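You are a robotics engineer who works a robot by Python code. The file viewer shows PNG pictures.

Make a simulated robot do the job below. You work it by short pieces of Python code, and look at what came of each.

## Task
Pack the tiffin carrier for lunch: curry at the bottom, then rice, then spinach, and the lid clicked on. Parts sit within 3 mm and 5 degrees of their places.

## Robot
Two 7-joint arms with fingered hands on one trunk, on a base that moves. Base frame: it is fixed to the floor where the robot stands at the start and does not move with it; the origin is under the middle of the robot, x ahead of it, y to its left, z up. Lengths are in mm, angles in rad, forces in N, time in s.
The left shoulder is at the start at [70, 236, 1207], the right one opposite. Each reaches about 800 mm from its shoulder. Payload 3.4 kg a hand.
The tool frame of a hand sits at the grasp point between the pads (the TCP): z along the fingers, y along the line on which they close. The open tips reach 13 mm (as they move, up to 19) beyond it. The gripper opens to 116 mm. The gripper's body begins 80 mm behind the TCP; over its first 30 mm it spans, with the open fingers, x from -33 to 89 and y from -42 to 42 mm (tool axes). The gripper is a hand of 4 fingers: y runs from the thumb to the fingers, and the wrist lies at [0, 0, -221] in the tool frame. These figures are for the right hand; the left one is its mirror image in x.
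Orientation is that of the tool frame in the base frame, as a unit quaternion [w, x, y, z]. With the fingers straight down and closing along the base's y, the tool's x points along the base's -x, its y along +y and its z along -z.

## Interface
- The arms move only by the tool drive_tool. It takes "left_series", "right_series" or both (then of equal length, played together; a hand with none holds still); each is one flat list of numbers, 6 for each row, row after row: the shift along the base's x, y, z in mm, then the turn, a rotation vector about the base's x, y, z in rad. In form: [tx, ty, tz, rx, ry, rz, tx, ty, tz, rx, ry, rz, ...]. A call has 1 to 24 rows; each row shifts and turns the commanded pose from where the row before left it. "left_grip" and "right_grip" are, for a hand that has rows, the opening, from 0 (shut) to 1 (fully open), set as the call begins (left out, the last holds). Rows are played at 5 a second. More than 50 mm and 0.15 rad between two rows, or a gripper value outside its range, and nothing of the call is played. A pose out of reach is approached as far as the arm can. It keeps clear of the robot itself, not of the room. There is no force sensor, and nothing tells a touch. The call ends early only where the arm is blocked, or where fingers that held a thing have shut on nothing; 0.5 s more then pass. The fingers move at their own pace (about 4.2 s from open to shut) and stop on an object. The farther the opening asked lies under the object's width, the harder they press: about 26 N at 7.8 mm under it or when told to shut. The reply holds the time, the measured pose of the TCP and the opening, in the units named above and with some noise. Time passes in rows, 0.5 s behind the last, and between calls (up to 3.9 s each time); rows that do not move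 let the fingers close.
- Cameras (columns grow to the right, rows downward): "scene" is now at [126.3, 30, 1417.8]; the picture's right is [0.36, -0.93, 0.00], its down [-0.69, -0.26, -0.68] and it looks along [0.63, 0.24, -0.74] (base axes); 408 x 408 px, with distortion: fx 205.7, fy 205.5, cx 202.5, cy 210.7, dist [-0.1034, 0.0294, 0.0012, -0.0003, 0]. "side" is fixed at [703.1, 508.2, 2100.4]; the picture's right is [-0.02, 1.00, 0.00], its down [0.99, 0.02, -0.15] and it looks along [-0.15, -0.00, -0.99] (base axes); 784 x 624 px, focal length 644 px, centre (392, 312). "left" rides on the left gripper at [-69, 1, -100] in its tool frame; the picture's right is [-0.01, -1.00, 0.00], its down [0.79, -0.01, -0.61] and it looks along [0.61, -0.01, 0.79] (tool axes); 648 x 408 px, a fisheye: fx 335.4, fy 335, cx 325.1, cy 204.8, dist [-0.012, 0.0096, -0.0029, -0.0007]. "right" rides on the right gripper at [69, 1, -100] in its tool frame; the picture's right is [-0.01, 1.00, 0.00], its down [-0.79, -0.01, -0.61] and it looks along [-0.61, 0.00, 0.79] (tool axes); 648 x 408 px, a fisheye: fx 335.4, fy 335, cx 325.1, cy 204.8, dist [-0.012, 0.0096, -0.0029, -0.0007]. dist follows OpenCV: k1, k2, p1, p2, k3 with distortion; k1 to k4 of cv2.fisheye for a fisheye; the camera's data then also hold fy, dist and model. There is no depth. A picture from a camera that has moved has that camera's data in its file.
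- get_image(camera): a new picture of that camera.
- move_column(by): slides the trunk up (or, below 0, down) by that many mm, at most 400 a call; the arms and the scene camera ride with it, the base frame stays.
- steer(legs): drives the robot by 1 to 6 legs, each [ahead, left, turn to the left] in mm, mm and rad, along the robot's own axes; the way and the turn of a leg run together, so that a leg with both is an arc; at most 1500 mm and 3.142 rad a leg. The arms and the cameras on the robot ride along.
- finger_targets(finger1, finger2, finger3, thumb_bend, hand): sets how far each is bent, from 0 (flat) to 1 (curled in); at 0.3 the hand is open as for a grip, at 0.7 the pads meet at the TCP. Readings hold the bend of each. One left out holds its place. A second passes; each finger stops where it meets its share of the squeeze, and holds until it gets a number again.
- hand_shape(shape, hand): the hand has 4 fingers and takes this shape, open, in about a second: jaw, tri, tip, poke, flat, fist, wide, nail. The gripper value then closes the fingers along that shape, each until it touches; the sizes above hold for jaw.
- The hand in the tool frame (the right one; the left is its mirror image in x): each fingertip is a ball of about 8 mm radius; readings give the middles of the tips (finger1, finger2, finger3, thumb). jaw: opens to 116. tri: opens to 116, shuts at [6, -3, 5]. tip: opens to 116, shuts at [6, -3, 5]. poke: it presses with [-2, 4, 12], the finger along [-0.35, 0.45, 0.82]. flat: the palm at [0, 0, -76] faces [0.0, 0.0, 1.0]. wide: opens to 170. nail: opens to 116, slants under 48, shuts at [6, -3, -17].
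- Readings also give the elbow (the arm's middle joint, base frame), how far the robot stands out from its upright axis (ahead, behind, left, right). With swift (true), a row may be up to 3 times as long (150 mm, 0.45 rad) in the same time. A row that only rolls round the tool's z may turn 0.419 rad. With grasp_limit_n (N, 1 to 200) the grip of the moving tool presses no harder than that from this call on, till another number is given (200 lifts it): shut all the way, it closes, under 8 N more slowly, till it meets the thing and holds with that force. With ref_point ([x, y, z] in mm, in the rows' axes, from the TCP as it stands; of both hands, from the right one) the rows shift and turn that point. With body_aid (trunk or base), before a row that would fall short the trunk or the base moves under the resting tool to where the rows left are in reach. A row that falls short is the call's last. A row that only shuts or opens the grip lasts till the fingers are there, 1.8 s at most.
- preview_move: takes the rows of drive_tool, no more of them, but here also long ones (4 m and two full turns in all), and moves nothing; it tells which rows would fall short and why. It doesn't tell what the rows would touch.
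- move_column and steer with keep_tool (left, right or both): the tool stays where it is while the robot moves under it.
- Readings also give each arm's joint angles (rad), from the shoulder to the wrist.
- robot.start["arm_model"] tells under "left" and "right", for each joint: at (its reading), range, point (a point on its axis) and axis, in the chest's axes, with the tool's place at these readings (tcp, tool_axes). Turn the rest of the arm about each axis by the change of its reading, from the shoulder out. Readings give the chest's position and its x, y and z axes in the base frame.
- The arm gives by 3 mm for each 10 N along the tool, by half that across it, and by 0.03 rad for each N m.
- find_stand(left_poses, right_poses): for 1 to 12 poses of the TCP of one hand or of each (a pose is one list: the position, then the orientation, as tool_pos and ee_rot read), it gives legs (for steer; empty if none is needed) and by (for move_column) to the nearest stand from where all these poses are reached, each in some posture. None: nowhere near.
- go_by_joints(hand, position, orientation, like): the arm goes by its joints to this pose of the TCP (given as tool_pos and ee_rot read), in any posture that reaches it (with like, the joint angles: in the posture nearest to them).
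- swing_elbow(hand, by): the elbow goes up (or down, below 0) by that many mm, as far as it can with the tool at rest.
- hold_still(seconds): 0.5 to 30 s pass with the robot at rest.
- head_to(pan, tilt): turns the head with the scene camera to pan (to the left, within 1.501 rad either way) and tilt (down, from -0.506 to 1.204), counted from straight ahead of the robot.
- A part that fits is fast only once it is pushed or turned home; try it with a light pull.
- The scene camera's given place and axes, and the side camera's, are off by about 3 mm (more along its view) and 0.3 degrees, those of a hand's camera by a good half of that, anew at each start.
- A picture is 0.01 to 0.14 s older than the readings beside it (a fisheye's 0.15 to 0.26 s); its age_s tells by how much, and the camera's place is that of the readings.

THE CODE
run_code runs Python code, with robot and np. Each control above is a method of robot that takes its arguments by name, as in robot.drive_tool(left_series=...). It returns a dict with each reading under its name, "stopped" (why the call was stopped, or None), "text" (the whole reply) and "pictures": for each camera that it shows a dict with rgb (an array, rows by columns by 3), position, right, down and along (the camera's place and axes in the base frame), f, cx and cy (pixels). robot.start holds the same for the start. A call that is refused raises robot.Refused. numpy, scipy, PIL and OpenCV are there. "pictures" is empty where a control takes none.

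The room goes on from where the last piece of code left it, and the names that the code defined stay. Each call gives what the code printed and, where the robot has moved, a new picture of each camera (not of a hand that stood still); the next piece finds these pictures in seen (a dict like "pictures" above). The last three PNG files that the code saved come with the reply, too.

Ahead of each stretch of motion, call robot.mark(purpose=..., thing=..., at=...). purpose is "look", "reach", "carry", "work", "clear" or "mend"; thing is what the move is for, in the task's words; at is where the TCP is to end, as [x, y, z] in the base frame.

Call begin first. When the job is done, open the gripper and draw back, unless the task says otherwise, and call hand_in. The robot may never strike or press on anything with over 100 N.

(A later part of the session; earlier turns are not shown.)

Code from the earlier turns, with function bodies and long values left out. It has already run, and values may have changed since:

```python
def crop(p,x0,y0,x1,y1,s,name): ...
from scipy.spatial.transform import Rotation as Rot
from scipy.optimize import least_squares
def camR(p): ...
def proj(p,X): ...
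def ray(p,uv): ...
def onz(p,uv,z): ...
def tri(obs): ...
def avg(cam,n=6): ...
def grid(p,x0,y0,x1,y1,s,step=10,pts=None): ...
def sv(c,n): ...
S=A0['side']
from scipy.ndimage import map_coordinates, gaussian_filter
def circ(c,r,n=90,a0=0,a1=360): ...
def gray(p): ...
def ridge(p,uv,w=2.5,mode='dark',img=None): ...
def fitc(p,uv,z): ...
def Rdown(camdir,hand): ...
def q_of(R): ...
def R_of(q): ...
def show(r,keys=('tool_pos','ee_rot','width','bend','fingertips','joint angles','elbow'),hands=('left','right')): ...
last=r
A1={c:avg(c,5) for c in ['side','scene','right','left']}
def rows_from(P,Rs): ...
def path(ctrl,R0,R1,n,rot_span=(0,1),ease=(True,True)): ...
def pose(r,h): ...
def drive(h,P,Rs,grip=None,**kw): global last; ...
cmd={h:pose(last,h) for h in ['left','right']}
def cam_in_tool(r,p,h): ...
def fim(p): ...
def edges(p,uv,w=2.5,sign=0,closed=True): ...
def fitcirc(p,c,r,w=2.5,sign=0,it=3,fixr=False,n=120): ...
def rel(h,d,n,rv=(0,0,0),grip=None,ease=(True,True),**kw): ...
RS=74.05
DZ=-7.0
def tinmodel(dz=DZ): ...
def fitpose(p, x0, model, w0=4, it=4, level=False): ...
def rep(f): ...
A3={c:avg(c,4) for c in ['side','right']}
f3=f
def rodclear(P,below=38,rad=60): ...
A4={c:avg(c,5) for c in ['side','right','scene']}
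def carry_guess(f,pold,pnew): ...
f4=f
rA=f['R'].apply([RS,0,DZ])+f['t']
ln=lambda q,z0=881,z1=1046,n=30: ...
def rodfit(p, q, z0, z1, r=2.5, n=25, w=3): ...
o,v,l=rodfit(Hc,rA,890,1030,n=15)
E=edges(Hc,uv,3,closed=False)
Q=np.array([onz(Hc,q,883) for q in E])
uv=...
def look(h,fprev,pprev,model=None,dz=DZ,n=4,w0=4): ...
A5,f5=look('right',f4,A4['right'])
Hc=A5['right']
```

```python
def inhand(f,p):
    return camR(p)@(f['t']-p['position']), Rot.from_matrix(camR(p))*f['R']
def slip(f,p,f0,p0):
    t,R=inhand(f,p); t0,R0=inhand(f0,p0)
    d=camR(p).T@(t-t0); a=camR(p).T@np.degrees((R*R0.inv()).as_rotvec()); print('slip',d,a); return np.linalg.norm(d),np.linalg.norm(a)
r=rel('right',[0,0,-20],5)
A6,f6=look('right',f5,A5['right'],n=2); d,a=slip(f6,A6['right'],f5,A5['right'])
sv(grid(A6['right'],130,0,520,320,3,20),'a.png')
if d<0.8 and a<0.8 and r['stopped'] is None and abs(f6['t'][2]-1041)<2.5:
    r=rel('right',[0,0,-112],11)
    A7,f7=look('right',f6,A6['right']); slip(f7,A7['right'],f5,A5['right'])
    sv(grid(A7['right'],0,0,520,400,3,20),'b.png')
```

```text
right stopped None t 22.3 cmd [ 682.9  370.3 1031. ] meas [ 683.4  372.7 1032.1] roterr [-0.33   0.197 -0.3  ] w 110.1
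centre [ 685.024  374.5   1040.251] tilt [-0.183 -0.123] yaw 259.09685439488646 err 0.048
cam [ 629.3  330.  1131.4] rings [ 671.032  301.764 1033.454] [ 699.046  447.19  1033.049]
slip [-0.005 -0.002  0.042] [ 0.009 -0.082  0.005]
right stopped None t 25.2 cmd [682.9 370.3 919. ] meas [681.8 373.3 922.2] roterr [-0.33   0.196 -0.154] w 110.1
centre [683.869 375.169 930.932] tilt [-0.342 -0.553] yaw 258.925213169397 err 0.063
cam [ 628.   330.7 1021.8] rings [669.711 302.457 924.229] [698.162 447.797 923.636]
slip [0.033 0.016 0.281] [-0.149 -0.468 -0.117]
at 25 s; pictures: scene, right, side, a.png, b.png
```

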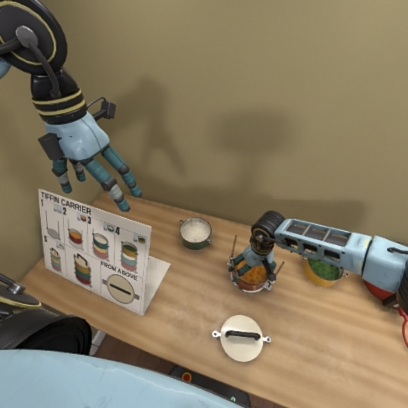

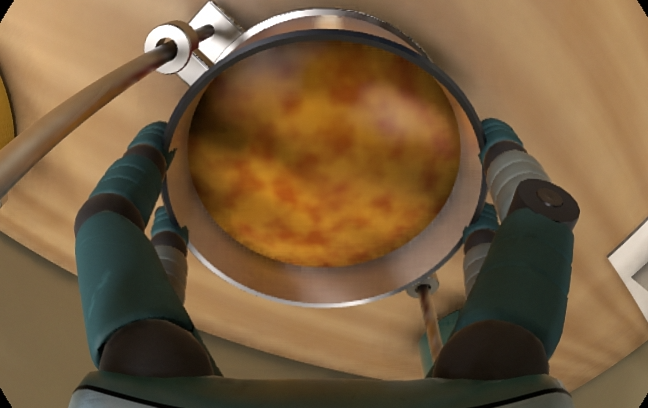

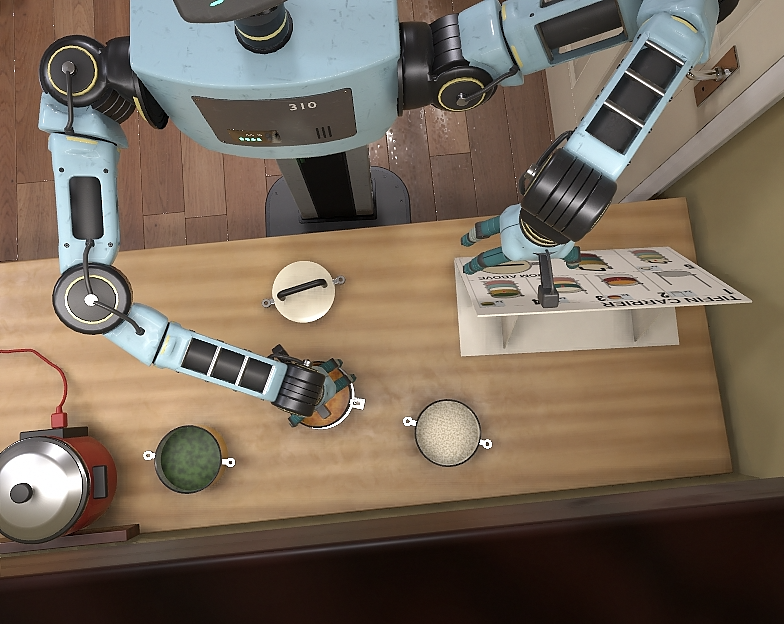

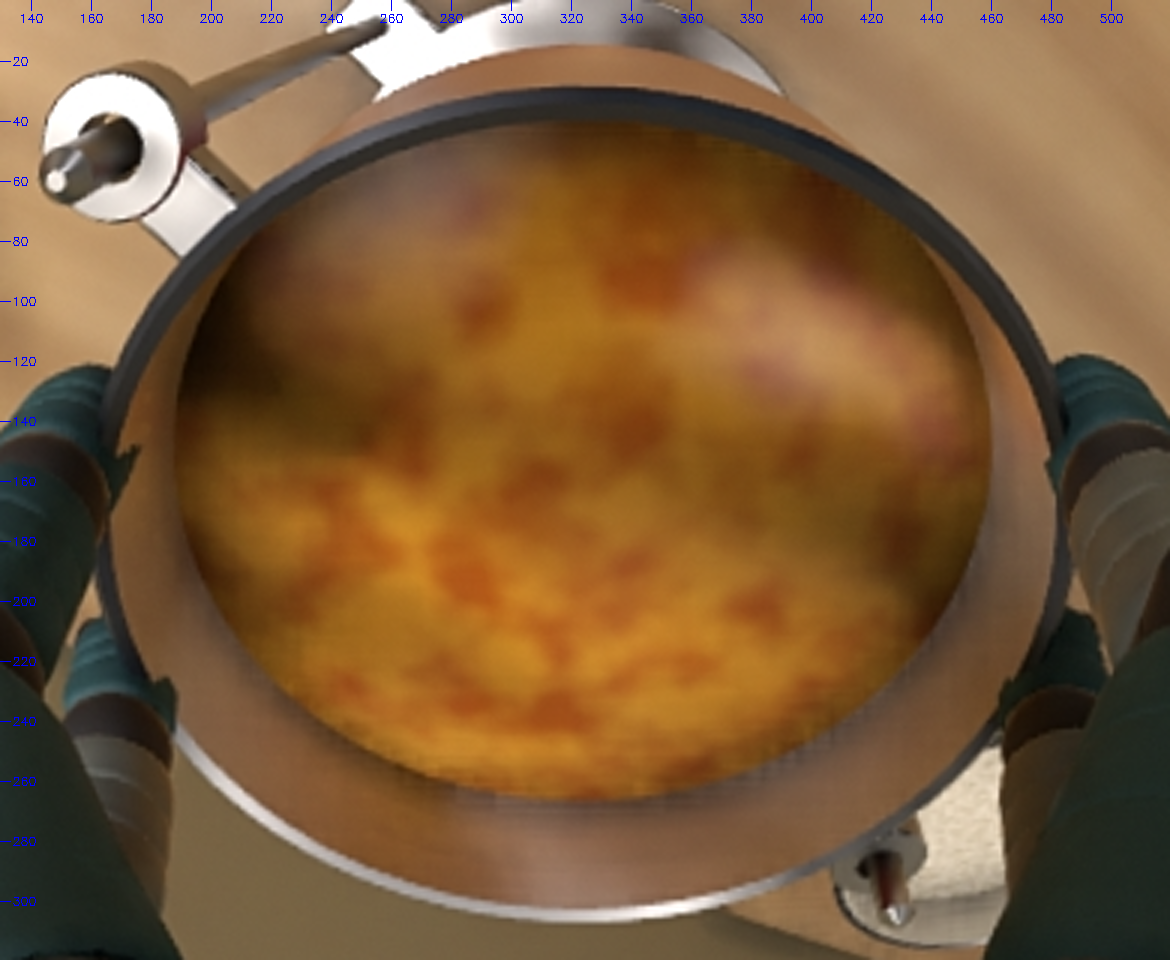

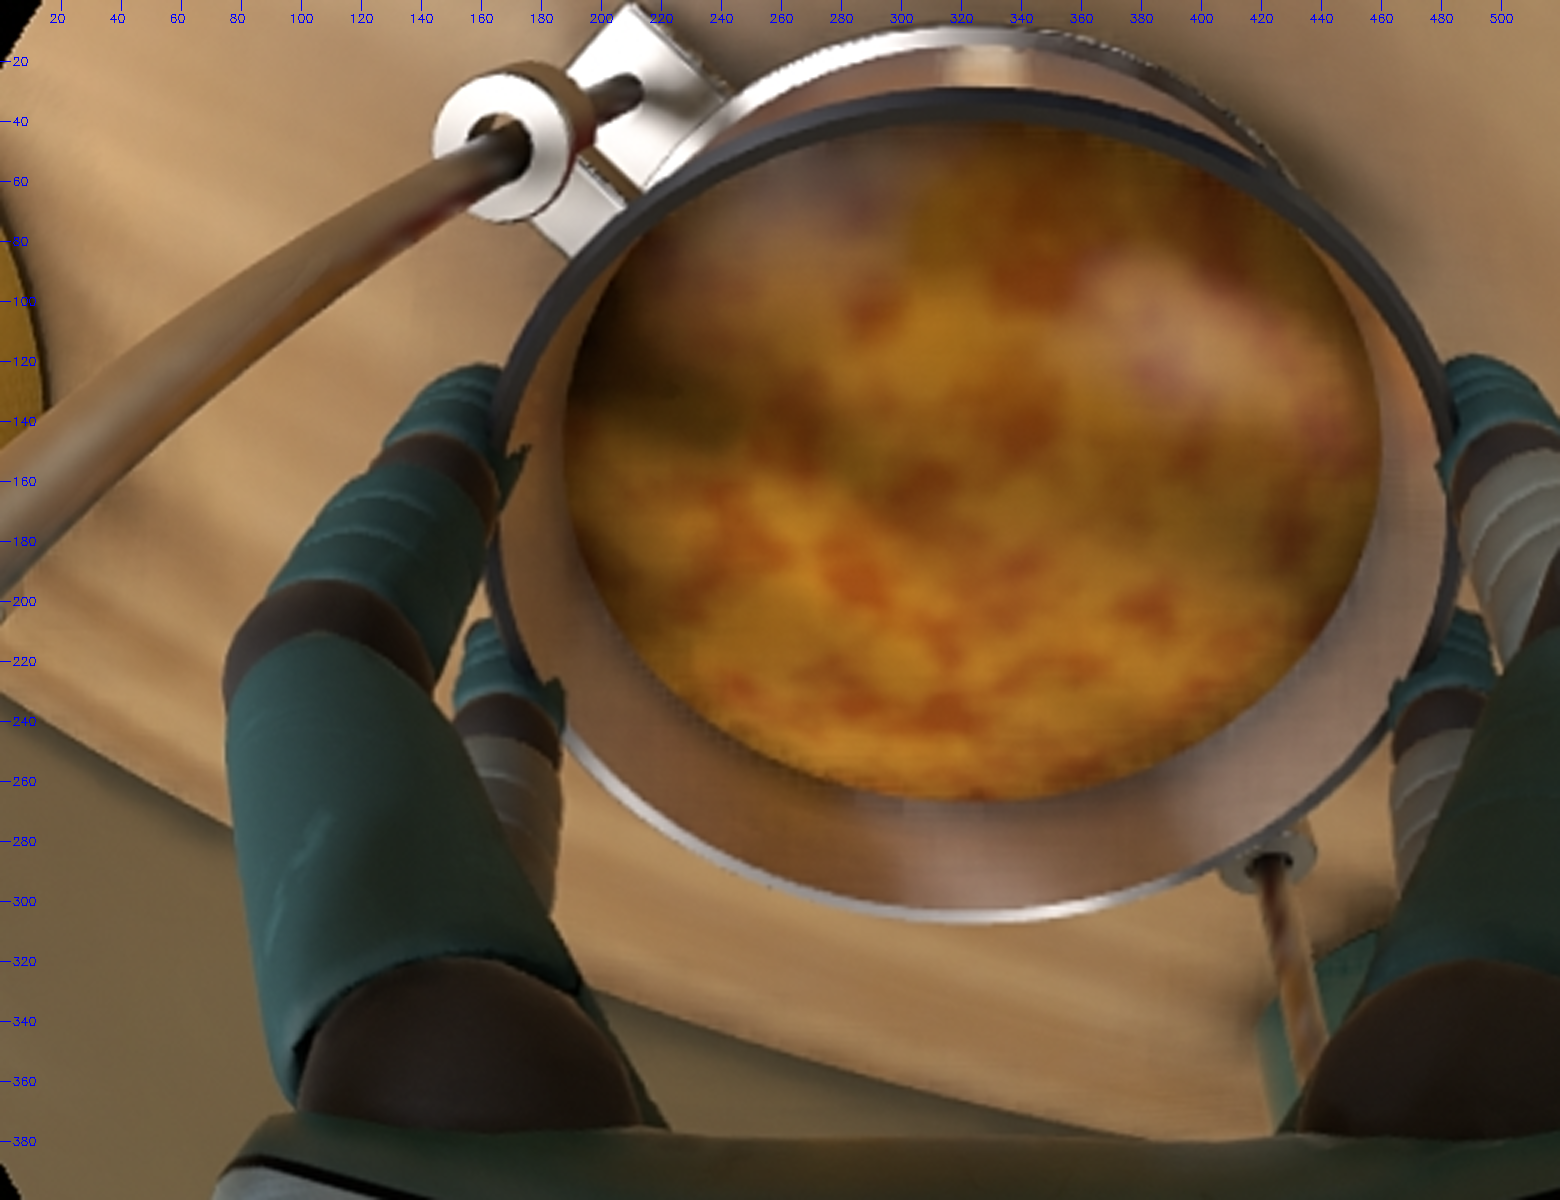

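```python
Hc=A7['right']
for z in [880,883,886]: print(z,onz(Hc,(206.5,30.5),z),np.linalg.norm(onz(Hc,(325,14.5),z)[:2]-f7['t'][:2]),np.linalg.norm(onz(Hc,(325,8),z)[:2]-f7['t'][:2]),np.linalg.norm(onz(Hc,(237,47.5),z)[:2]-f7['t'][:2]))
AM=robot.start['arm_model']
def fk(h,q,r=None):
    r=r or last; m=AM[h]; R=Rot.identity(); t=np.zeros(3); pts=[]
    for i in range(7):
        p=np.array(m['point'][i]); a=np.array(m['axis'][i]); a=a/np.linalg.norm(a)
        pts.append(R.apply(p)+t)
        Ri=Rot.from_rotvec(a*(q[i]-m['at'][i])); t=t+R.apply(p-Ri.apply(p)); R=R*Ri
    Cx=np.array(r['chest axes']).T; c=np.array(r['chest position'])
    return Cx@(R.apply(m['tcp'])+t)+c, Rot.from_matrix(Cx@R.as_matrix()@np.array(m['tool_axes']).T), np.array(pts)@Cx.T+c
def ik(h,p,R,q0,ez=None):
    lo,hi=np.array(AM[h]['range']).T
    def res(q):
        t,Rq,pts=fk(h,q); e=[*(t-p),*(300*(Rq*R.inv()).as_rotvec()),*(0.3*(q-q0))]
        if ez is not None: e.append(.1*(pts[3][2]-ez))
        return e
    f=least_squares(res,np.clip(q0,lo+.01,hi-.01),bounds=(lo,hi)); return f.x,np.linalg.norm(f.fun[:6])
print(fk('left',last['left_joint angles'])[0],last['left_tool_pos'],fk('right',last['right_joint angles'])[0],last['right_tool_pos'],last['right_elbow'],last['right_joint angles'])
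for z in [1230,965,914]:
  for ez in [1280,1330,1380,1450]:
    q,e=ik('left',np.array([746,609,z]),Rdown(-65,'left'),np.array([1.5,.5,2.2,1.0,-1.,1.0,-2.]),ez); print(z,q,round(e,2),fk('left',q)[2][3])
ql=np.array(last['left_joint angles']); pl,Rl=pose(last,'left')
for q0 in ([2.5,1,2.5,2,-.8,1.6,-.9],[2.9,1.05,-2.5,2.18,-.85,1.66,-.9],[1.5,1.5,1.5,2.18,-.85,1.66,-.9],[1.5,1.5,-1.5,2.18,-1.5,1.66,-.9]):
    q,e=ik('left',pl,Rl,np.array(q0)); print(q,round(e,2),fk('left',q)[2][3])
for z in [1230,965,914]:
  for ez in [1280,1330,1380,1450]:
    q,e=ik('left',np.array([746,609,z]),Rdown(-65,'left'),np.array([1.5,.5,-2.2,1.0,-1.9,1.0,-2.]),ez); print(z,q,round(e,2),fk('left',q)[2][3])
```

```text
880 [671.327 302.072 880.   ] 58.91562089146723 61.70481323012945 58.99083129501974
883 [670.411 302.678 883.   ] 59.17977890606657 61.909968474929755 58.93562285185191
886 [669.494 303.283 886.   ] 59.44394204132106 62.115128275267736 58.89532342684455
[ 501.346  668.99  1298.684] [503.1, 670.7, 1298.4] [681.639 371.529 922.521] [681.8, 373.3, 922.2] [568.3, 115.4, 1267.1] [1.381, 0.175, -1.911, 1.304, -1.663, 1.154, 2.152]
1230 [ 2.294 -0.401  2.566  1.098  0.649  1.44  -3.002] 27.0 [ 479.125  508.48  1480.176]
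1230 [ 2.295 -0.401  2.566  1.1    0.649  1.44  -3.002] 26.99 [ 478.916  508.282 1480.375]
1230 [ 2.296 -0.401  2.566  1.101  0.649  1.44  -3.002] 26.98 [ 478.806  508.272 1480.524]
1230 [ 2.297 -0.401  2.566  1.102  0.649  1.44  -3.002] 26.98 [ 478.654  508.26  1480.732]
965 [ 1.743 -0.387  2.566  1.033  0.753  0.959 -3.002] 30.0 [ 528.861  516.055 1348.312]
965 [ 1.745 -0.388  2.566  1.036  0.754  0.958 -3.002] 29.99 [ 528.726  515.655 1348.72 ]
965 [ 1.747 -0.39   2.566  1.039  0.755  0.957 -3.002] 29.99 [ 528.592  515.259 1349.125]
965 [ 1.749 -0.392  2.566  1.043  0.756  0.956 -3.002] 30.0 [ 528.404  514.713 1349.684]
914 [ 1.608 -0.341  2.566  0.936  0.755  0.888 -3.002] 23.05 [ 532.096  528.247 1313.222]
914 [ 1.61  -0.343  2.566  0.94   0.756  0.887 -3.002] 23.05 [ 532.021  527.755 1313.738]
914 [ 1.612 -0.345  2.566  0.943  0.756  0.886 -3.002] 23.06 [ 531.946  527.271 1314.248]
914 [ 1.615 -0.347  2.566  0.948  0.757  0.884 -3.002] 23.09 [ 531.838  526.603 1314.951]
[ 2.967 -0.401  2.504  2.009  0.444  1.358 -2.338] 47.3 [ 337.795  498.319 1578.017]
[ 2.967  1.314 -2.361  2.174 -0.994  1.884 -0.749] 0.0 [ 277.813  845.149 1411.531]
[ 0.076  1.932  0.487  2.175 -0.937  1.787 -0.818] 0.0 [ 260.033  835.452 1438.188]
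[ 2.308  1.384 -1.649  2.175 -1.057  2.007 -0.668] 0.0 [ 301.887  851.112 1378.736]
1230 [ 1.514  0.579 -1.063  1.271 -1.772  2.007 -2.151] 0.59 [ 495.17   731.303 1327.475]
1230 [ 1.527  0.582 -1.083  1.268 -1.757  1.999 -2.149] 0.0 [ 494.761  731.92  1330.115]
1230 [ 1.79   0.642 -1.518  1.268 -1.456  1.797 -2.142] 0.0 [ 481.391  742.534 1380.044]
1230 [ 2.158  0.563 -2.13   1.268 -1.043  1.528 -2.231] 0.0 [ 464.337  725.639 1449.941]
965 [ 1.393  0.619 -1.745  1.237 -1.621  1.262 -2.147] 0.0 [ 485.986  737.687 1280.037]
965 [ 1.649  0.528 -2.192  1.237 -1.288  1.052 -2.174] 0.0 [ 501.452  720.896 1329.952]
965 [ 1.822  0.364 -2.566  1.237 -0.909  0.868 -2.287] 0.1 [ 514.58   686.997 1369.036]
965 [ 1.825  0.366 -2.566  1.242 -0.911  0.867 -2.285] 0.76 [ 514.31   687.405 1369.65 ]
914 [ 1.429  0.517 -2.007  1.114 -1.454  1.063 -2.19 ] 0.0 [ 499.709  715.614 1279.99 ]
914 [ 1.67   0.329 -2.545  1.114 -0.928  0.82  -2.31 ] 0.0 [ 521.497  677.855 1329.787]
914 [ 1.679  0.32  -2.566  1.118 -0.905  0.81  -2.316] 0.52 [ 522.093  676.122 1331.943]
914 [ 1.682  0.323 -2.566  1.124 -0.909  0.808 -2.313] 1.26 [ 521.879  676.678 1332.741]
at 25 s; pictures: none, as the robot has not moved
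```

```python
robot.mark(purpose='clear',thing='curry tin',at=[683,372,1090])
r=rel('right',[0,0,0],1,grip=0.82)
p0,R0=cmd['right']
P,Rs=path([p0,p0+[0,0,170],p0+[0,0,200],p0+[0,0,230],[802,144,1150],[802,144,1080],[802,144,965]],R0,Rdown(226.3,'right'),15,(.4,.9))
print(P)
robot.mark(purpose='reach',thing='spinach tin',at=[802,144,965])
r=drive('right',P,Rs,grip=0.88); show(r,hands=['right'])
# plan of the left arm
qt,e=ik('left',np.array([715,612,1215]),Rdown(-64.7,'left'),np.array([1.9,.6,-1.8,1.4,-1.3,1.6,-2.1]),1420); print(qt,e)
ql=np.array(last['left_joint angles'])
for s in np.linspace(0,1,11):
    t,R,pts=fk('left',ql+(qt-ql)*s); print(round(s,1),t,R.apply([0,0,1]),pts[3],pts[5])
```

```text
right stopped None t 26.8 cmd [682.9 370.3 919. ] meas [683.2 372.9 919.8] roterr [-0.292  0.088 -0.193] w 141.6
[[ 682.9    370.3    919.   ]
 [ 682.9    370.3    929.961]
 [ 682.902  370.295  951.884]
 [ 682.95   370.205  984.769]
 [ 683.473  369.211 1028.596]
 [ 686.482  363.494 1071.86 ]
 [ 697.914  341.773 1107.148]
 [ 716.937  305.627 1122.034]
 [ 737.303  266.93  1123.397]
 [ 757.38   228.782 1115.793]
 [ 776.156  193.106 1098.87 ]
 [ 791.389  164.162 1070.099]
 [ 799.742  148.29  1030.438]
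 [ 801.731  144.51   997.875]
 [ 801.99   144.019  975.961]
 [ 802.     144.     965.   ]]
right stopped None t 30.7 cmd [802. 144. 965.] meas [802.4 147.8 967.9] roterr [ 0.    -0.    -0.249] w 149.2
stopped None clock 30.7 base [207.1, 341.5, 0.082] chest [213.8, 343.0, 1325.9]
  right tool_pos [802.4, 147.8, 967.9]
  right ee_rot [0.0, -0.391, 0.92, 0.0]
  right width 149.2
  right bend [0.12, 0.12, 0.13, 0.31]
  right fingertips [[18.5, 81.4, -6.6], [-19.6, 82.4, -5.8], [-19.3, -82.4, -5.8], [18.4, -83.6, -6.3]]
  right joint angles [1.435, 0.592, -1.803, 1.124, -1.541, 1.241, 1.386]
  right elbow [549.4, 2.7, 1282.8]
[ 2.054  0.735 -1.92   1.474 -1.22   1.592 -2.1  ] 0.00014108190895416688
0.0 [ 500.92   668.022 1298.967] [ 0.001  0.001 -1.   ] [ 237.881  814.366 1471.596] [ 500.723  667.972 1520.368]
0.1 [ 514.81   692.234 1295.314] [ 0.063 -0.156 -0.986] [ 226.797  833.058 1433.163] [ 500.902  726.76  1513.564]
0.2 [ 531.478  706.087 1283.32 ] [ 0.106 -0.296 -0.949] [ 229.642  846.667 1394.265] [ 507.946  771.773 1493.439]
0.3 [ 552.54   707.159 1266.408] [ 0.121 -0.413 -0.903] [ 245.736  854.752 1359.509] [ 525.652  798.601 1466.243]
0.4 [ 577.303  695.359 1248.387] [ 0.106 -0.496 -0.862] [ 272.851  857.061 1332.98 ] [ 553.834  805.295 1439.127]
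0.5 [ 603.427  673.217 1232.06 ] [ 0.066 -0.539 -0.84 ] [ 307.523  853.554 1317.728] [ 588.863  792.655 1417.913]
0.6 [ 628.367  645.678 1218.655] [ 0.013 -0.535 -0.845] [ 345.529  844.407 1315.429] [ 625.355  764.111 1405.694]
0.7 [ 650.854  619.361 1208.399] [-0.034 -0.478 -0.878] [ 382.445  829.994 1326.261] [ 658.244  725.188 1402.731]
0.8 [ 671.567  601.349 1202.005] [-0.058 -0.367 -0.929] [ 414.168  810.86  1348.998] [ 684.378  682.589 1407.565]
0.9 [ 692.485  597.709 1202.295] [-0.048 -0.205 -0.978] [ 437.34   787.664 1381.281] [ 702.999  643.034 1418.753]
1.0 [ 715.  612. 1215.] [-0.  0. -1.] [ 449.608  761.123 1419.982] [ 714.945  612.049 1436.402]
at 31 s; pictures: scene, right, side
```

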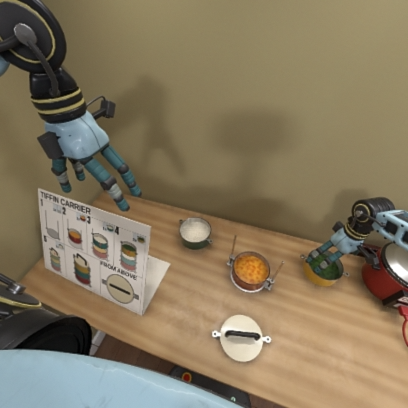

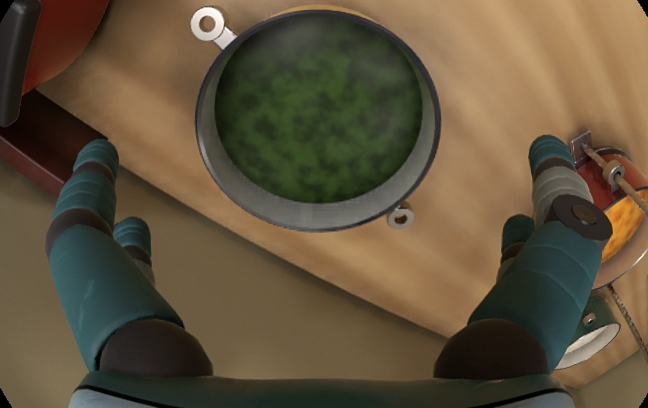

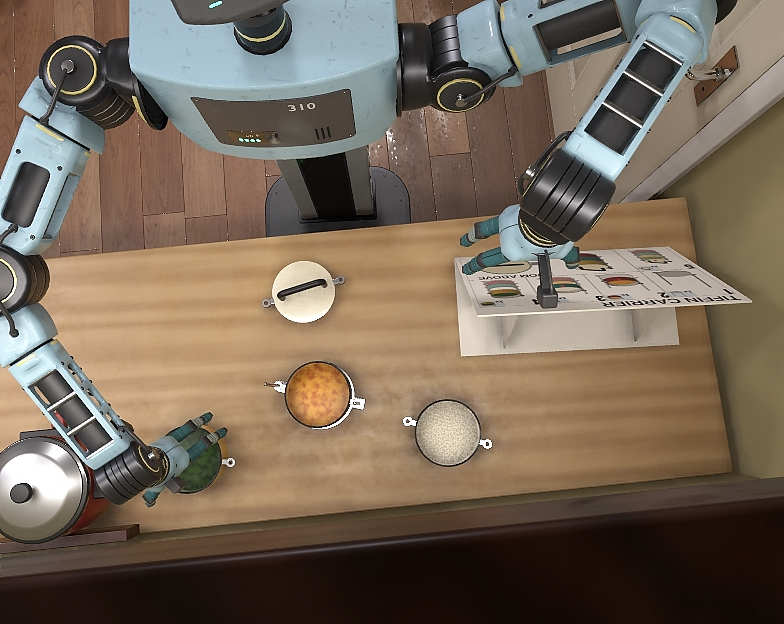

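```python
S8=avg('side',4)
robot.mark(purpose='reach',thing='rice tin',at=[746,609,914])
r=robot.hand_shape(shape='wide',hand='left')
Rt=Rdown(-64.7,'left')
qt,e=ik('left',np.array([715,610,1230]),Rt,qt,1440)
r=robot.go_by_joints(hand='left',position=[715,610,1230],orientation=[float(x) for x in q_of(Rt)],like=[float(x) for x in qt]); last=r; show(r); print(qt)
cmd['left']=(np.array([715,610,1230.]),Rt)
P,Rs=path([cmd['left'][0],[745,607,1160],[745,607,1080],[745,607,965]],Rt,Rt,10)
print(robot.preview_move(left_series=rows_from(P,Rs))['text'])
```

```text
stopped None clock 35.5 base [207.1, 341.5, 0.082] chest [216.3, 342.5, 1326.4]
  left tool_pos [716.2, 608.8, 1230.3]
  left ee_rot [-0.001, 0.536, 0.844, 0.0]
  left width 168.6
  left bend [0.0, 0.0, 0.0, 0.05]
  left fingertips [[-19.0, 94.1, -14.3], [18.6, 94.1, -13.6], [19.4, -95.0, -13.5], [-19.3, -93.4, -11.8]]
  left joint angles [2.138, 0.71, -1.993, 1.47, -1.15, 1.585, -2.11]
  left elbow [444.5, 758.4, 1438.1]
  right tool_pos [802.8, 148.0, 967.9]
  right ee_rot [0.0, -0.391, 0.92, 0.001]
  right width 149.2
  right bend [0.12, 0.12, 0.13, 0.31]
  right fingertips [[18.5, 81.4, -6.6], [-19.6, 82.4, -5.8], [-19.3, -82.4, -5.8], [18.4, -83.6, -6.3]]
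  right joint angles [1.431, 0.595, -1.794, 1.129, -1.548, 1.244, 1.391]
  right elbow [548.7, 2.6, 1286.7]
[ 2.153  0.696 -2.027  1.452 -1.132  1.568 -2.126]
every row is in reach
left fingertips at the last pose, as now bent (base frame): [[838.0, 630.0, 979.0], [822.0, 664.0, 979.0], [651.0, 584.0, 979.0], [669.0, 550.0, 977.0]]
at 36 s; pictures: scene, left, side
```

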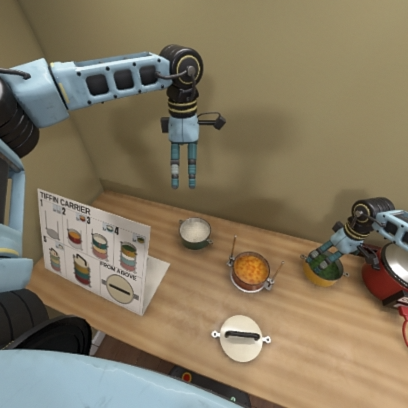

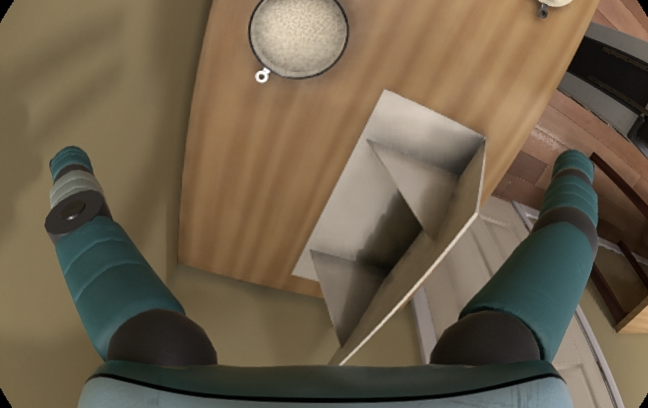

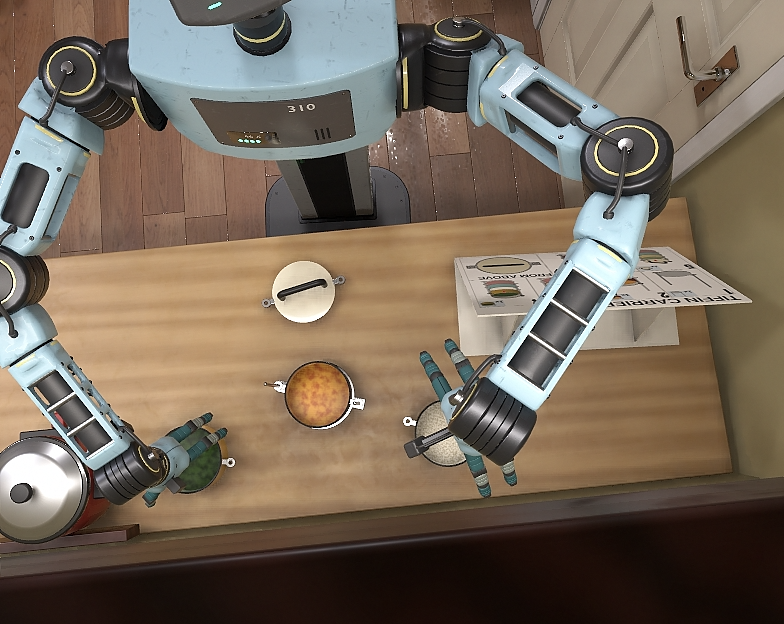

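```python
print('card corner',tri([(S,(478,315.7)),(seen['left'],(478,211))]))
r=drive('left',P,Rs,grip=0.88); show(r,hands=['left'])
B1={c:avg(c,4) for c in ['side','left']}; Hc=B1['left']; print(Hc['position'])
g1=fitpose(Hc,[746.7,609,926,0,0,np.radians(255.3)],tinmodel(),8,5); rep(g1)
sv(grid(Hc,180,0,470,250,4,20,pts=proj(Hc,g1['M'])),'a.png')
```

```text
card corner (array([ 563.393,  636.797, 1132.313]), [array([0.45, 0.18]), array([ 0.7 , -0.51])])
left stopped None t 38.1 cmd [745. 607. 965.] meas [744.4 606.3 963.5] roterr [-0.035  0.158 -0.137] w 148.5
stopped None clock 38.1 base [207.1, 341.5, 0.082] chest [216.7, 342.4, 1326.6]
  left tool_pos [744.4, 606.3, 963.5]
  left ee_rot [-0.001, 0.536, 0.844, -0.001]
  left width 148.5
  left bend [0.12, 0.12, 0.11, 0.31]
  left fingertips [[-18.3, 82.2, -5.3], [19.5, 81.1, -6.1], [19.4, -83.1, -6.2], [-18.7, -82.6, -5.8]]
  left joint angles [1.611, 0.562, -2.112, 1.262, -1.361, 1.091, -2.142]
  left elbow [496.0, 726.9, 1321.9]
[ 774.8  546.4 1064.5]
centre [748.056 610.854 925.092] tilt [-0.575 -3.178] yaw 254.25521215517514 err 0.132
at 38 s; pictures: scene, left, side, a.png
```

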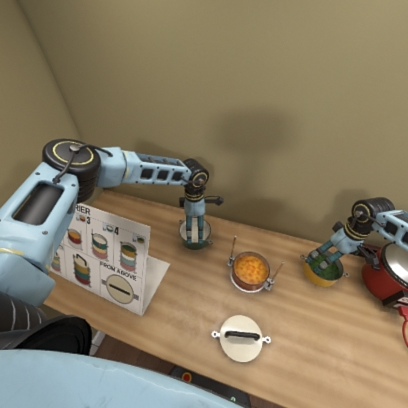

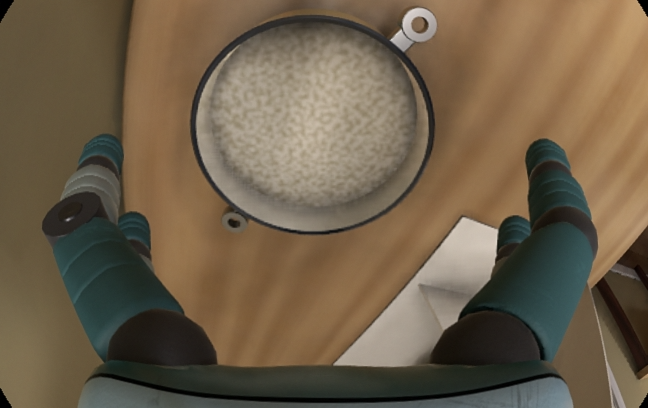

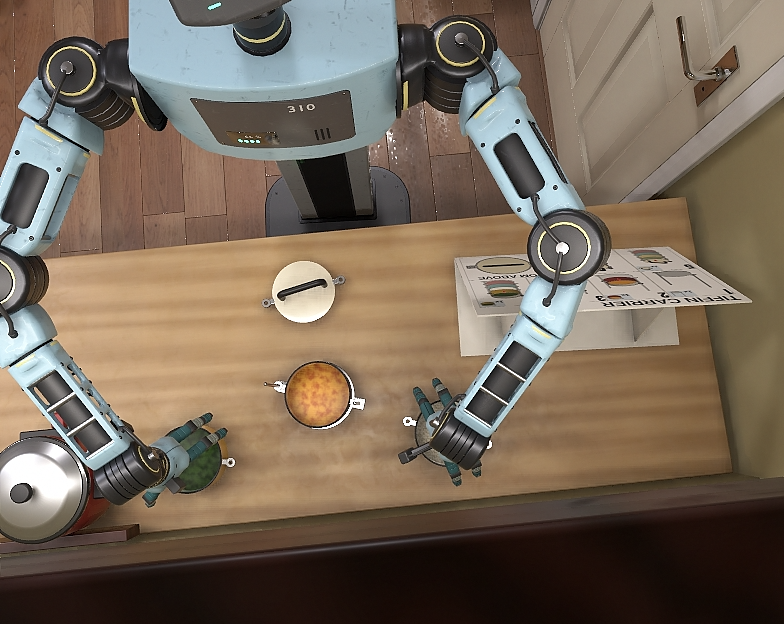

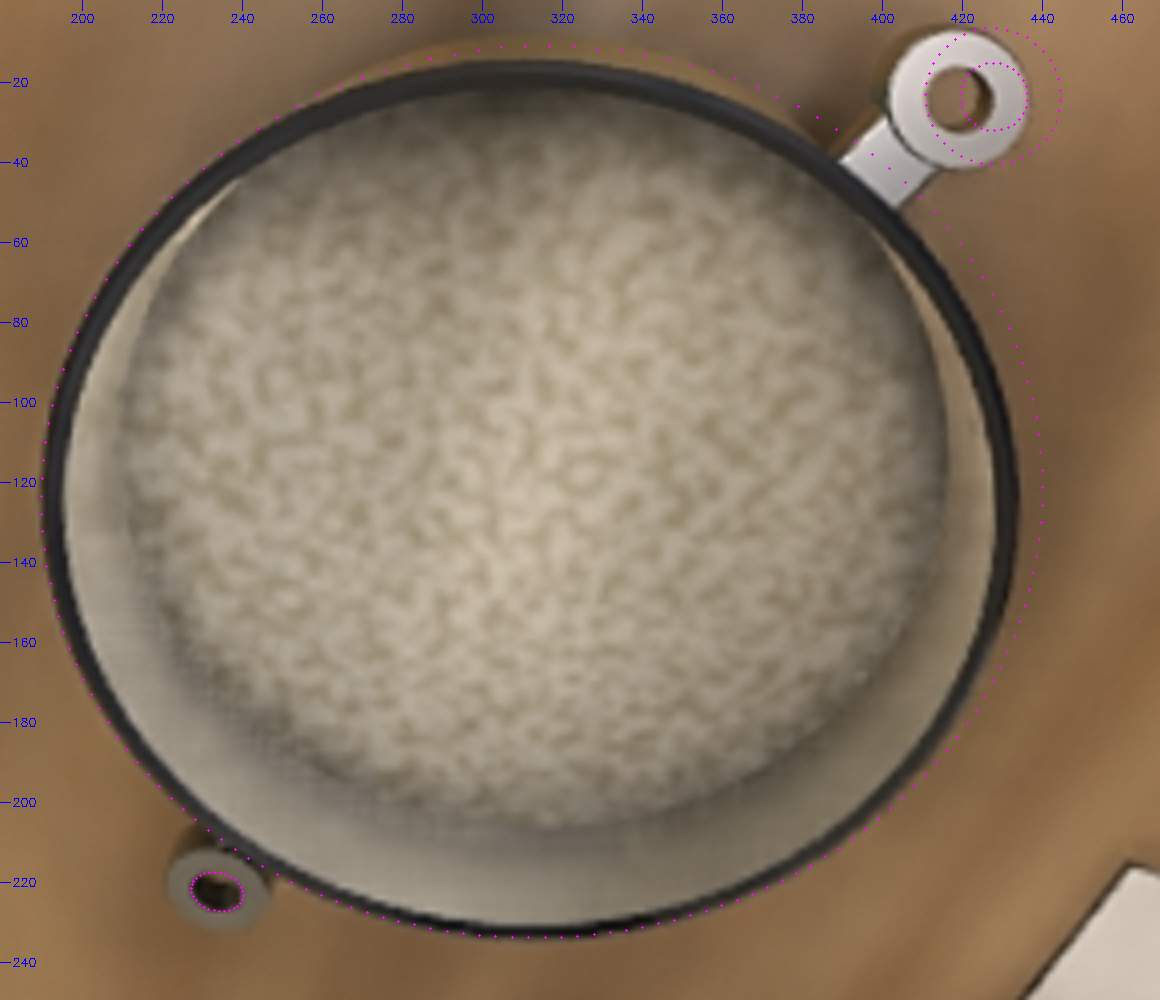

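```python
from scipy.optimize import brentq
def init_rings(p,uA,uB,dz=DZ):
    z=brentq(lambda z:np.linalg.norm(onz(p,uA,z)-onz(p,uB,z))-2*RS,700,p['position'][2]-20)
    a,b=onz(p,uA,z),onz(p,uB,z); c=(a+b)/2
    return [c[0],c[1],z-dz,0,0,np.arctan2(*(a-b)[1::-1])%(2*np.pi)]
g1=fitpose(Hc,init_rings(Hc,(419,24),(233.7,222.3)),tinmodel(),3,5); rep(g1)
def tcp_from_cam(p,h):
    M={'right':np.array([[-.008,1,0],[-.794,-.0065,-.6075],[-.6075,-.004,.794]]),'left':np.array([[-.008,-1,.001],[.794,-.007,-.608],[.608,-.004,.794]])}[h]
    Rt=camR(p).T@M; return p['position']-Rt@np.array([69 if h=='right' else -69,1,-100]),Rt
t,Rm=tcp_from_cam(Hc,'left'); print(t,g1['t']-t)
t,Rm=tcp_from_cam(A3['right'],'right'); print('curry grasp',f3['t']-t)
sv(grid(Hc,180,0,470,250,4,20,pts=proj(Hc,g1['M'])),'a.png')
```

```text
centre [749.476 613.475 921.951] tilt [-0.116 -0.628] yaw 255.2823621270149 err 0.066
[744.1   608.244 964.518] [  5.376   5.231 -42.567]
curry grasp [1.864 0.011 8.897]
at 38 s; pictures: a.png
```

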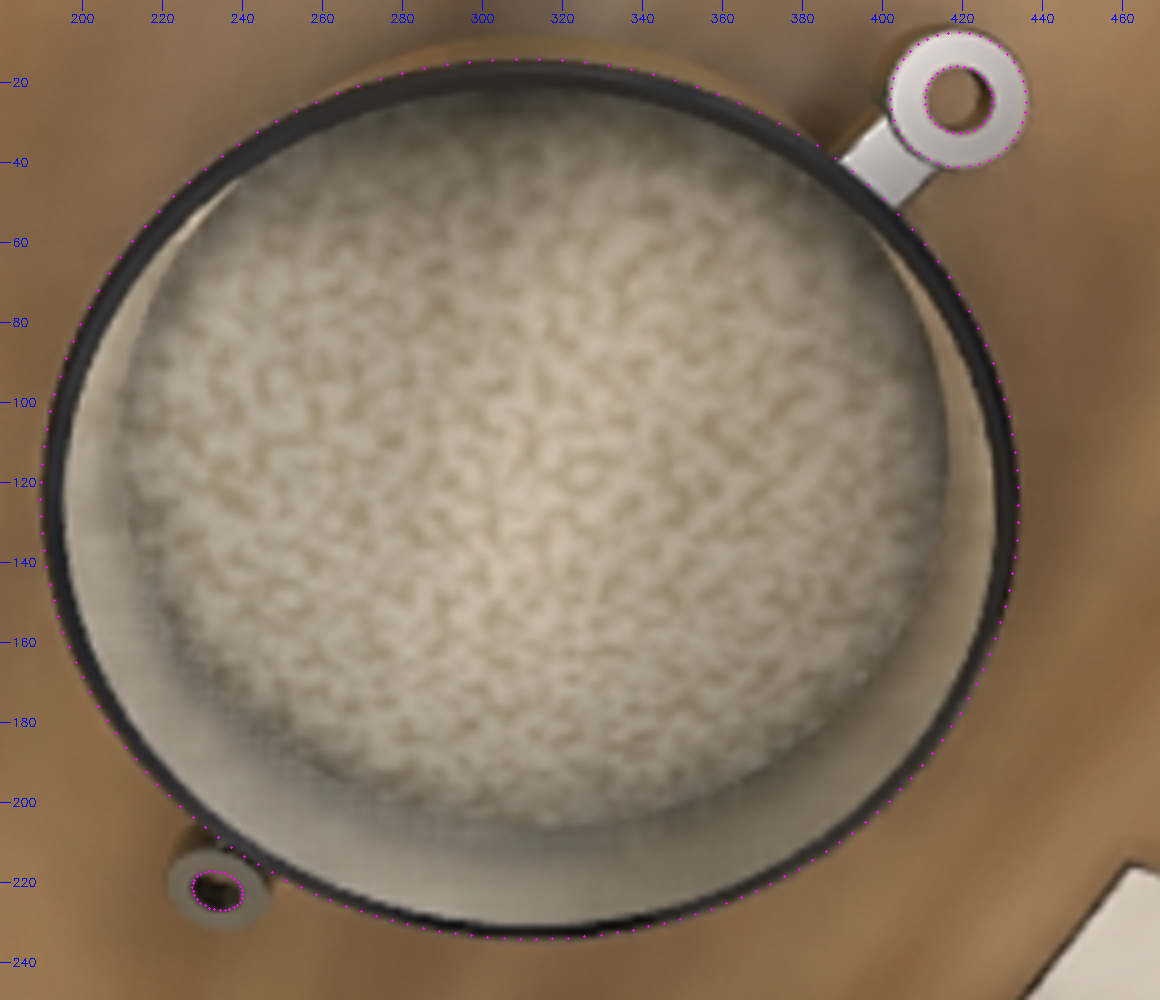

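```python
r=rel('left',[3.8,3.8,-51],5)
r=rel('left',[0,0,0],1,grip=0.0,grasp_limit_n=20); show(r,hands=['left'])
B2={c:avg(c,4) for c in ['side','left']}; Hc=B2['left']
x=g1['x'].copy()
g2=fitpose(Hc,x,tinmodel(),6,5); rep(g2); print(g2['t']-tcp_from_cam(Hc,'left')[0])
sv(grid(Hc,130,0,520,320,3,20,pts=proj(Hc,g2['M'])),'a.png')
sv(np.hstack([grid(S8,255,355,375,435,6),grid(S,255,355,375,435,6)]),'b.png')
```

```text
left stopped None t 39.5 cmd [748.8 610.8 914. ] meas [748.6 611.7 914.1] roterr [-0.035  0.158 -0.137] w 148.5
left stopped None t 41.8 cmd [748.8 610.8 914. ] meas [748.9 610.5 914.9] roterr [0.061 0.097 0.118] w 111.5
stopped None clock 41.8 base [207.1, 341.5, 0.082] chest [216.1, 342.1, 1326.0]
  left tool_pos [748.9, 610.5, 914.9]
  left ee_rot [-0.001, 0.534, 0.845, 0.0]
  left width 111.5
  left bend [0.31, 0.29, 0.32, 0.33]
  left fingertips [[-18.7, 65.1, 4.9], [18.9, 66.9, 4.1], [18.7, -62.8, 4.9], [-18.6, -62.2, 4.4]]
  left joint angles [1.508, 0.49, -2.143, 1.126, -1.344, 1.005, -2.194]
  left elbow [505.5, 713.0, 1293.8]
centre [750.814 612.099 922.597] tilt [-0.177 -0.103] yaw 255.24021913266805 err 0.066
[1.859 2.066 5.964]
at 42 s; pictures: scene, left, side, a.png, b.png
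```

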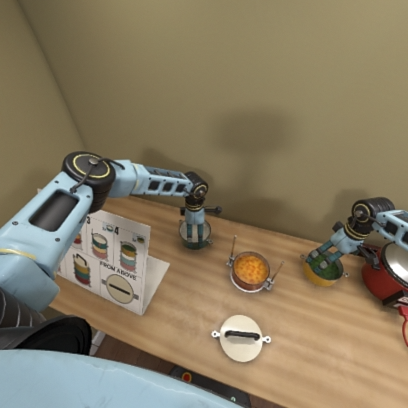

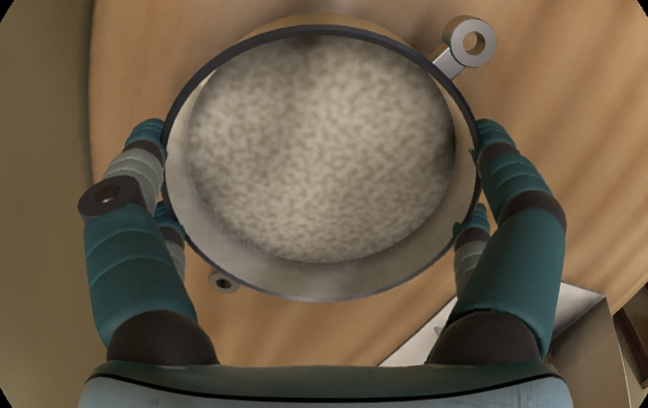

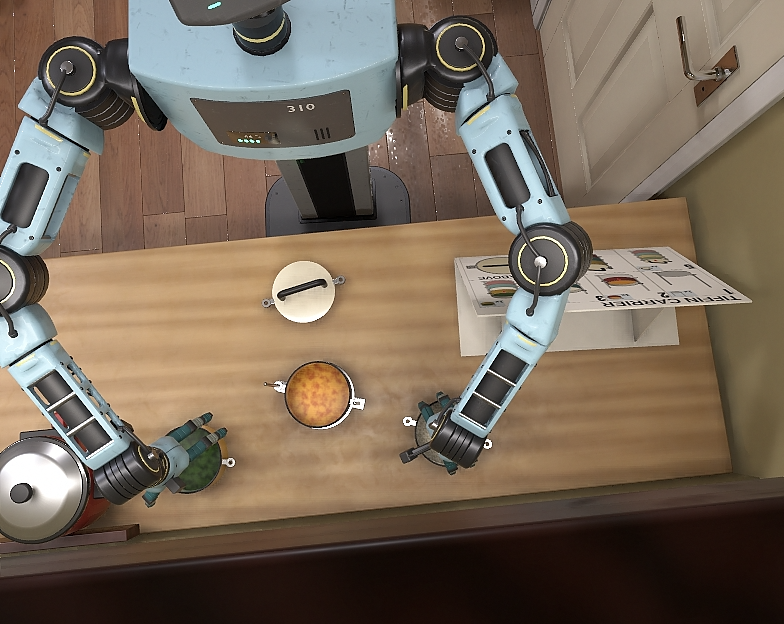

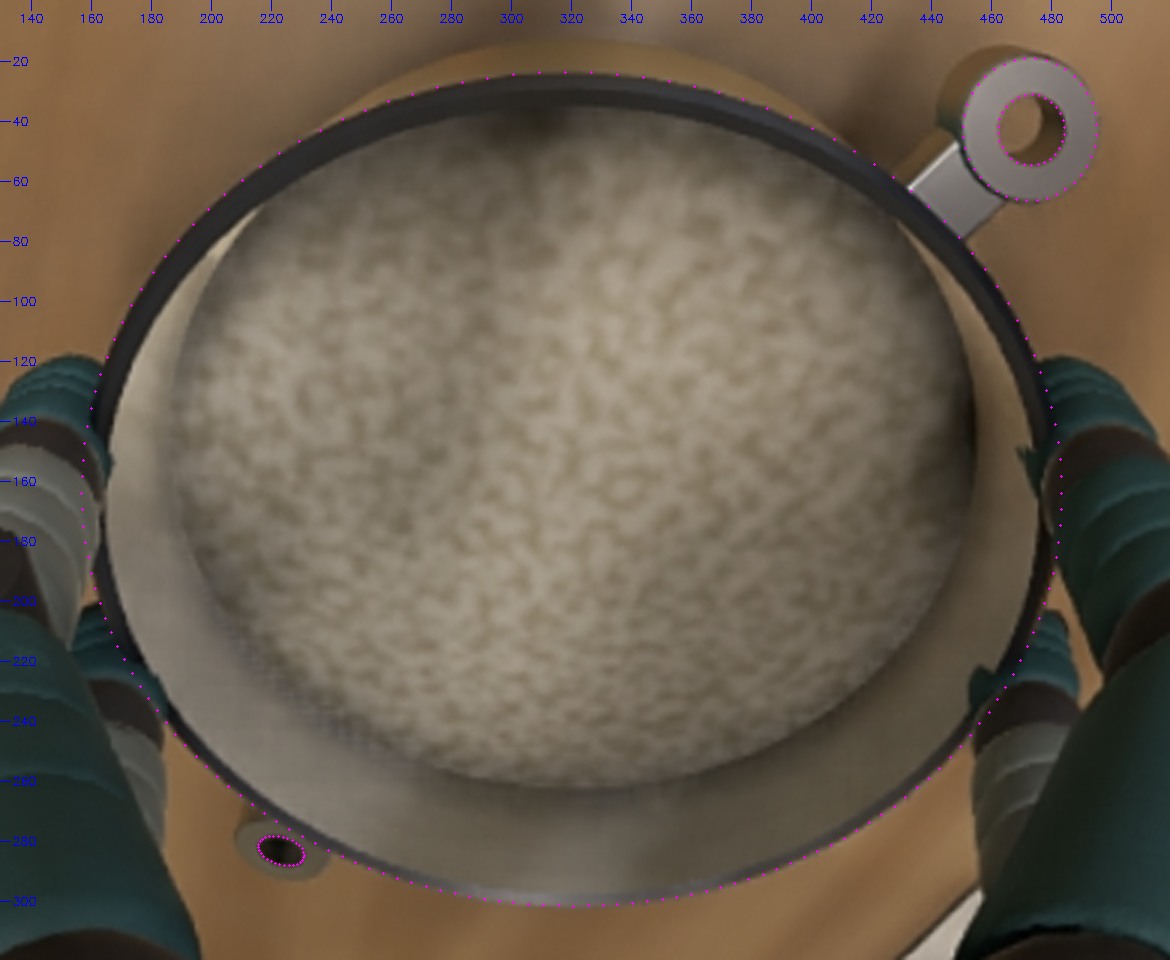

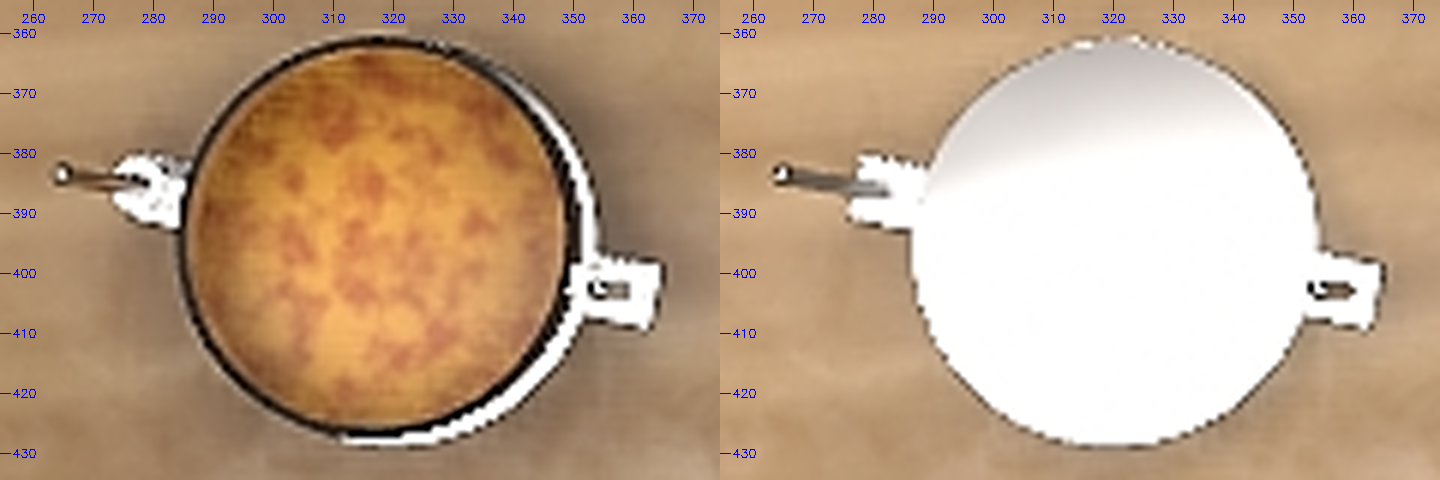

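```python
p0,R0=cmd['left']; T=np.array([685.5,375,1058])
P,Rs=path([p0,p0+[0,0,170],p0+[-5,-5,260],T+[0,0,115],T+[0,0,100],T],R0,Rdown(-60.85,'left'),17,(.1,.8))
print(rodclear(P),np.abs(np.diff(P,axis=0)).max()); assert rodclear(P)>8
robot.mark(purpose='carry',thing='rice tin',at=[685,375,965])
r=drive('left',P,Rs)
B3,g3=look('left',g2,B2['left']); Hc=B3['left']; slip(g3,Hc,g2,B2['left'])
print(rodfit(Hc,g3['rA'],940,1025,n=8))
sv(grid(Hc,245,0,510,90,6,10,pts=proj(Hc,np.vstack([ln(g3['rA']),circ([*g3['t'][:2],928],59.6,180)]))),'a.png')
sv(np.hstack([grid(B3['side'],335,385,375,420,18,5),grid(S8,335,385,375,420,18,5)]),'b.png')
```

```text
9.887186959867577 33.82869691921587
left stopped None t 46.8 cmd [ 685.5  375.  1058. ] meas [ 685.1  374.2 1057.9] roterr [-0.058 -0.099 -0.075] w 111.3
centre [ 686.908  376.767 1064.213] tilt [-1.507  1.964] yaw 258.81886291141376 err 0.061
cam [ 718.5  314.6 1158.3] rings [ 672.35   303.97  1059.622] [ 700.986  449.196 1054.818]
slip [0.904 0.292 0.094] [-1.377  2.284 -0.123]
(array([[ 940.   ,    1.25 ,    6.   ],
       [ 952.143,    1.35 ,    6.   ],
       [ 964.286,    1.8  ,    5.   ],
       [ 976.429,    1.7  ,    4.9  ],
       [ 988.571,    2.325,    3.55 ],
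       [1000.714,    2.325,    3.75 ],
       [1012.857,    2.4  ,    3.5  ],
       [1025.   ,    2.125,    3.85 ]]), array([-0.974, -0.224,  0.   ]), array([ 0.224, -0.974,  0.   ]))
at 47 s; pictures: scene, left, side, a.png, b.png
```

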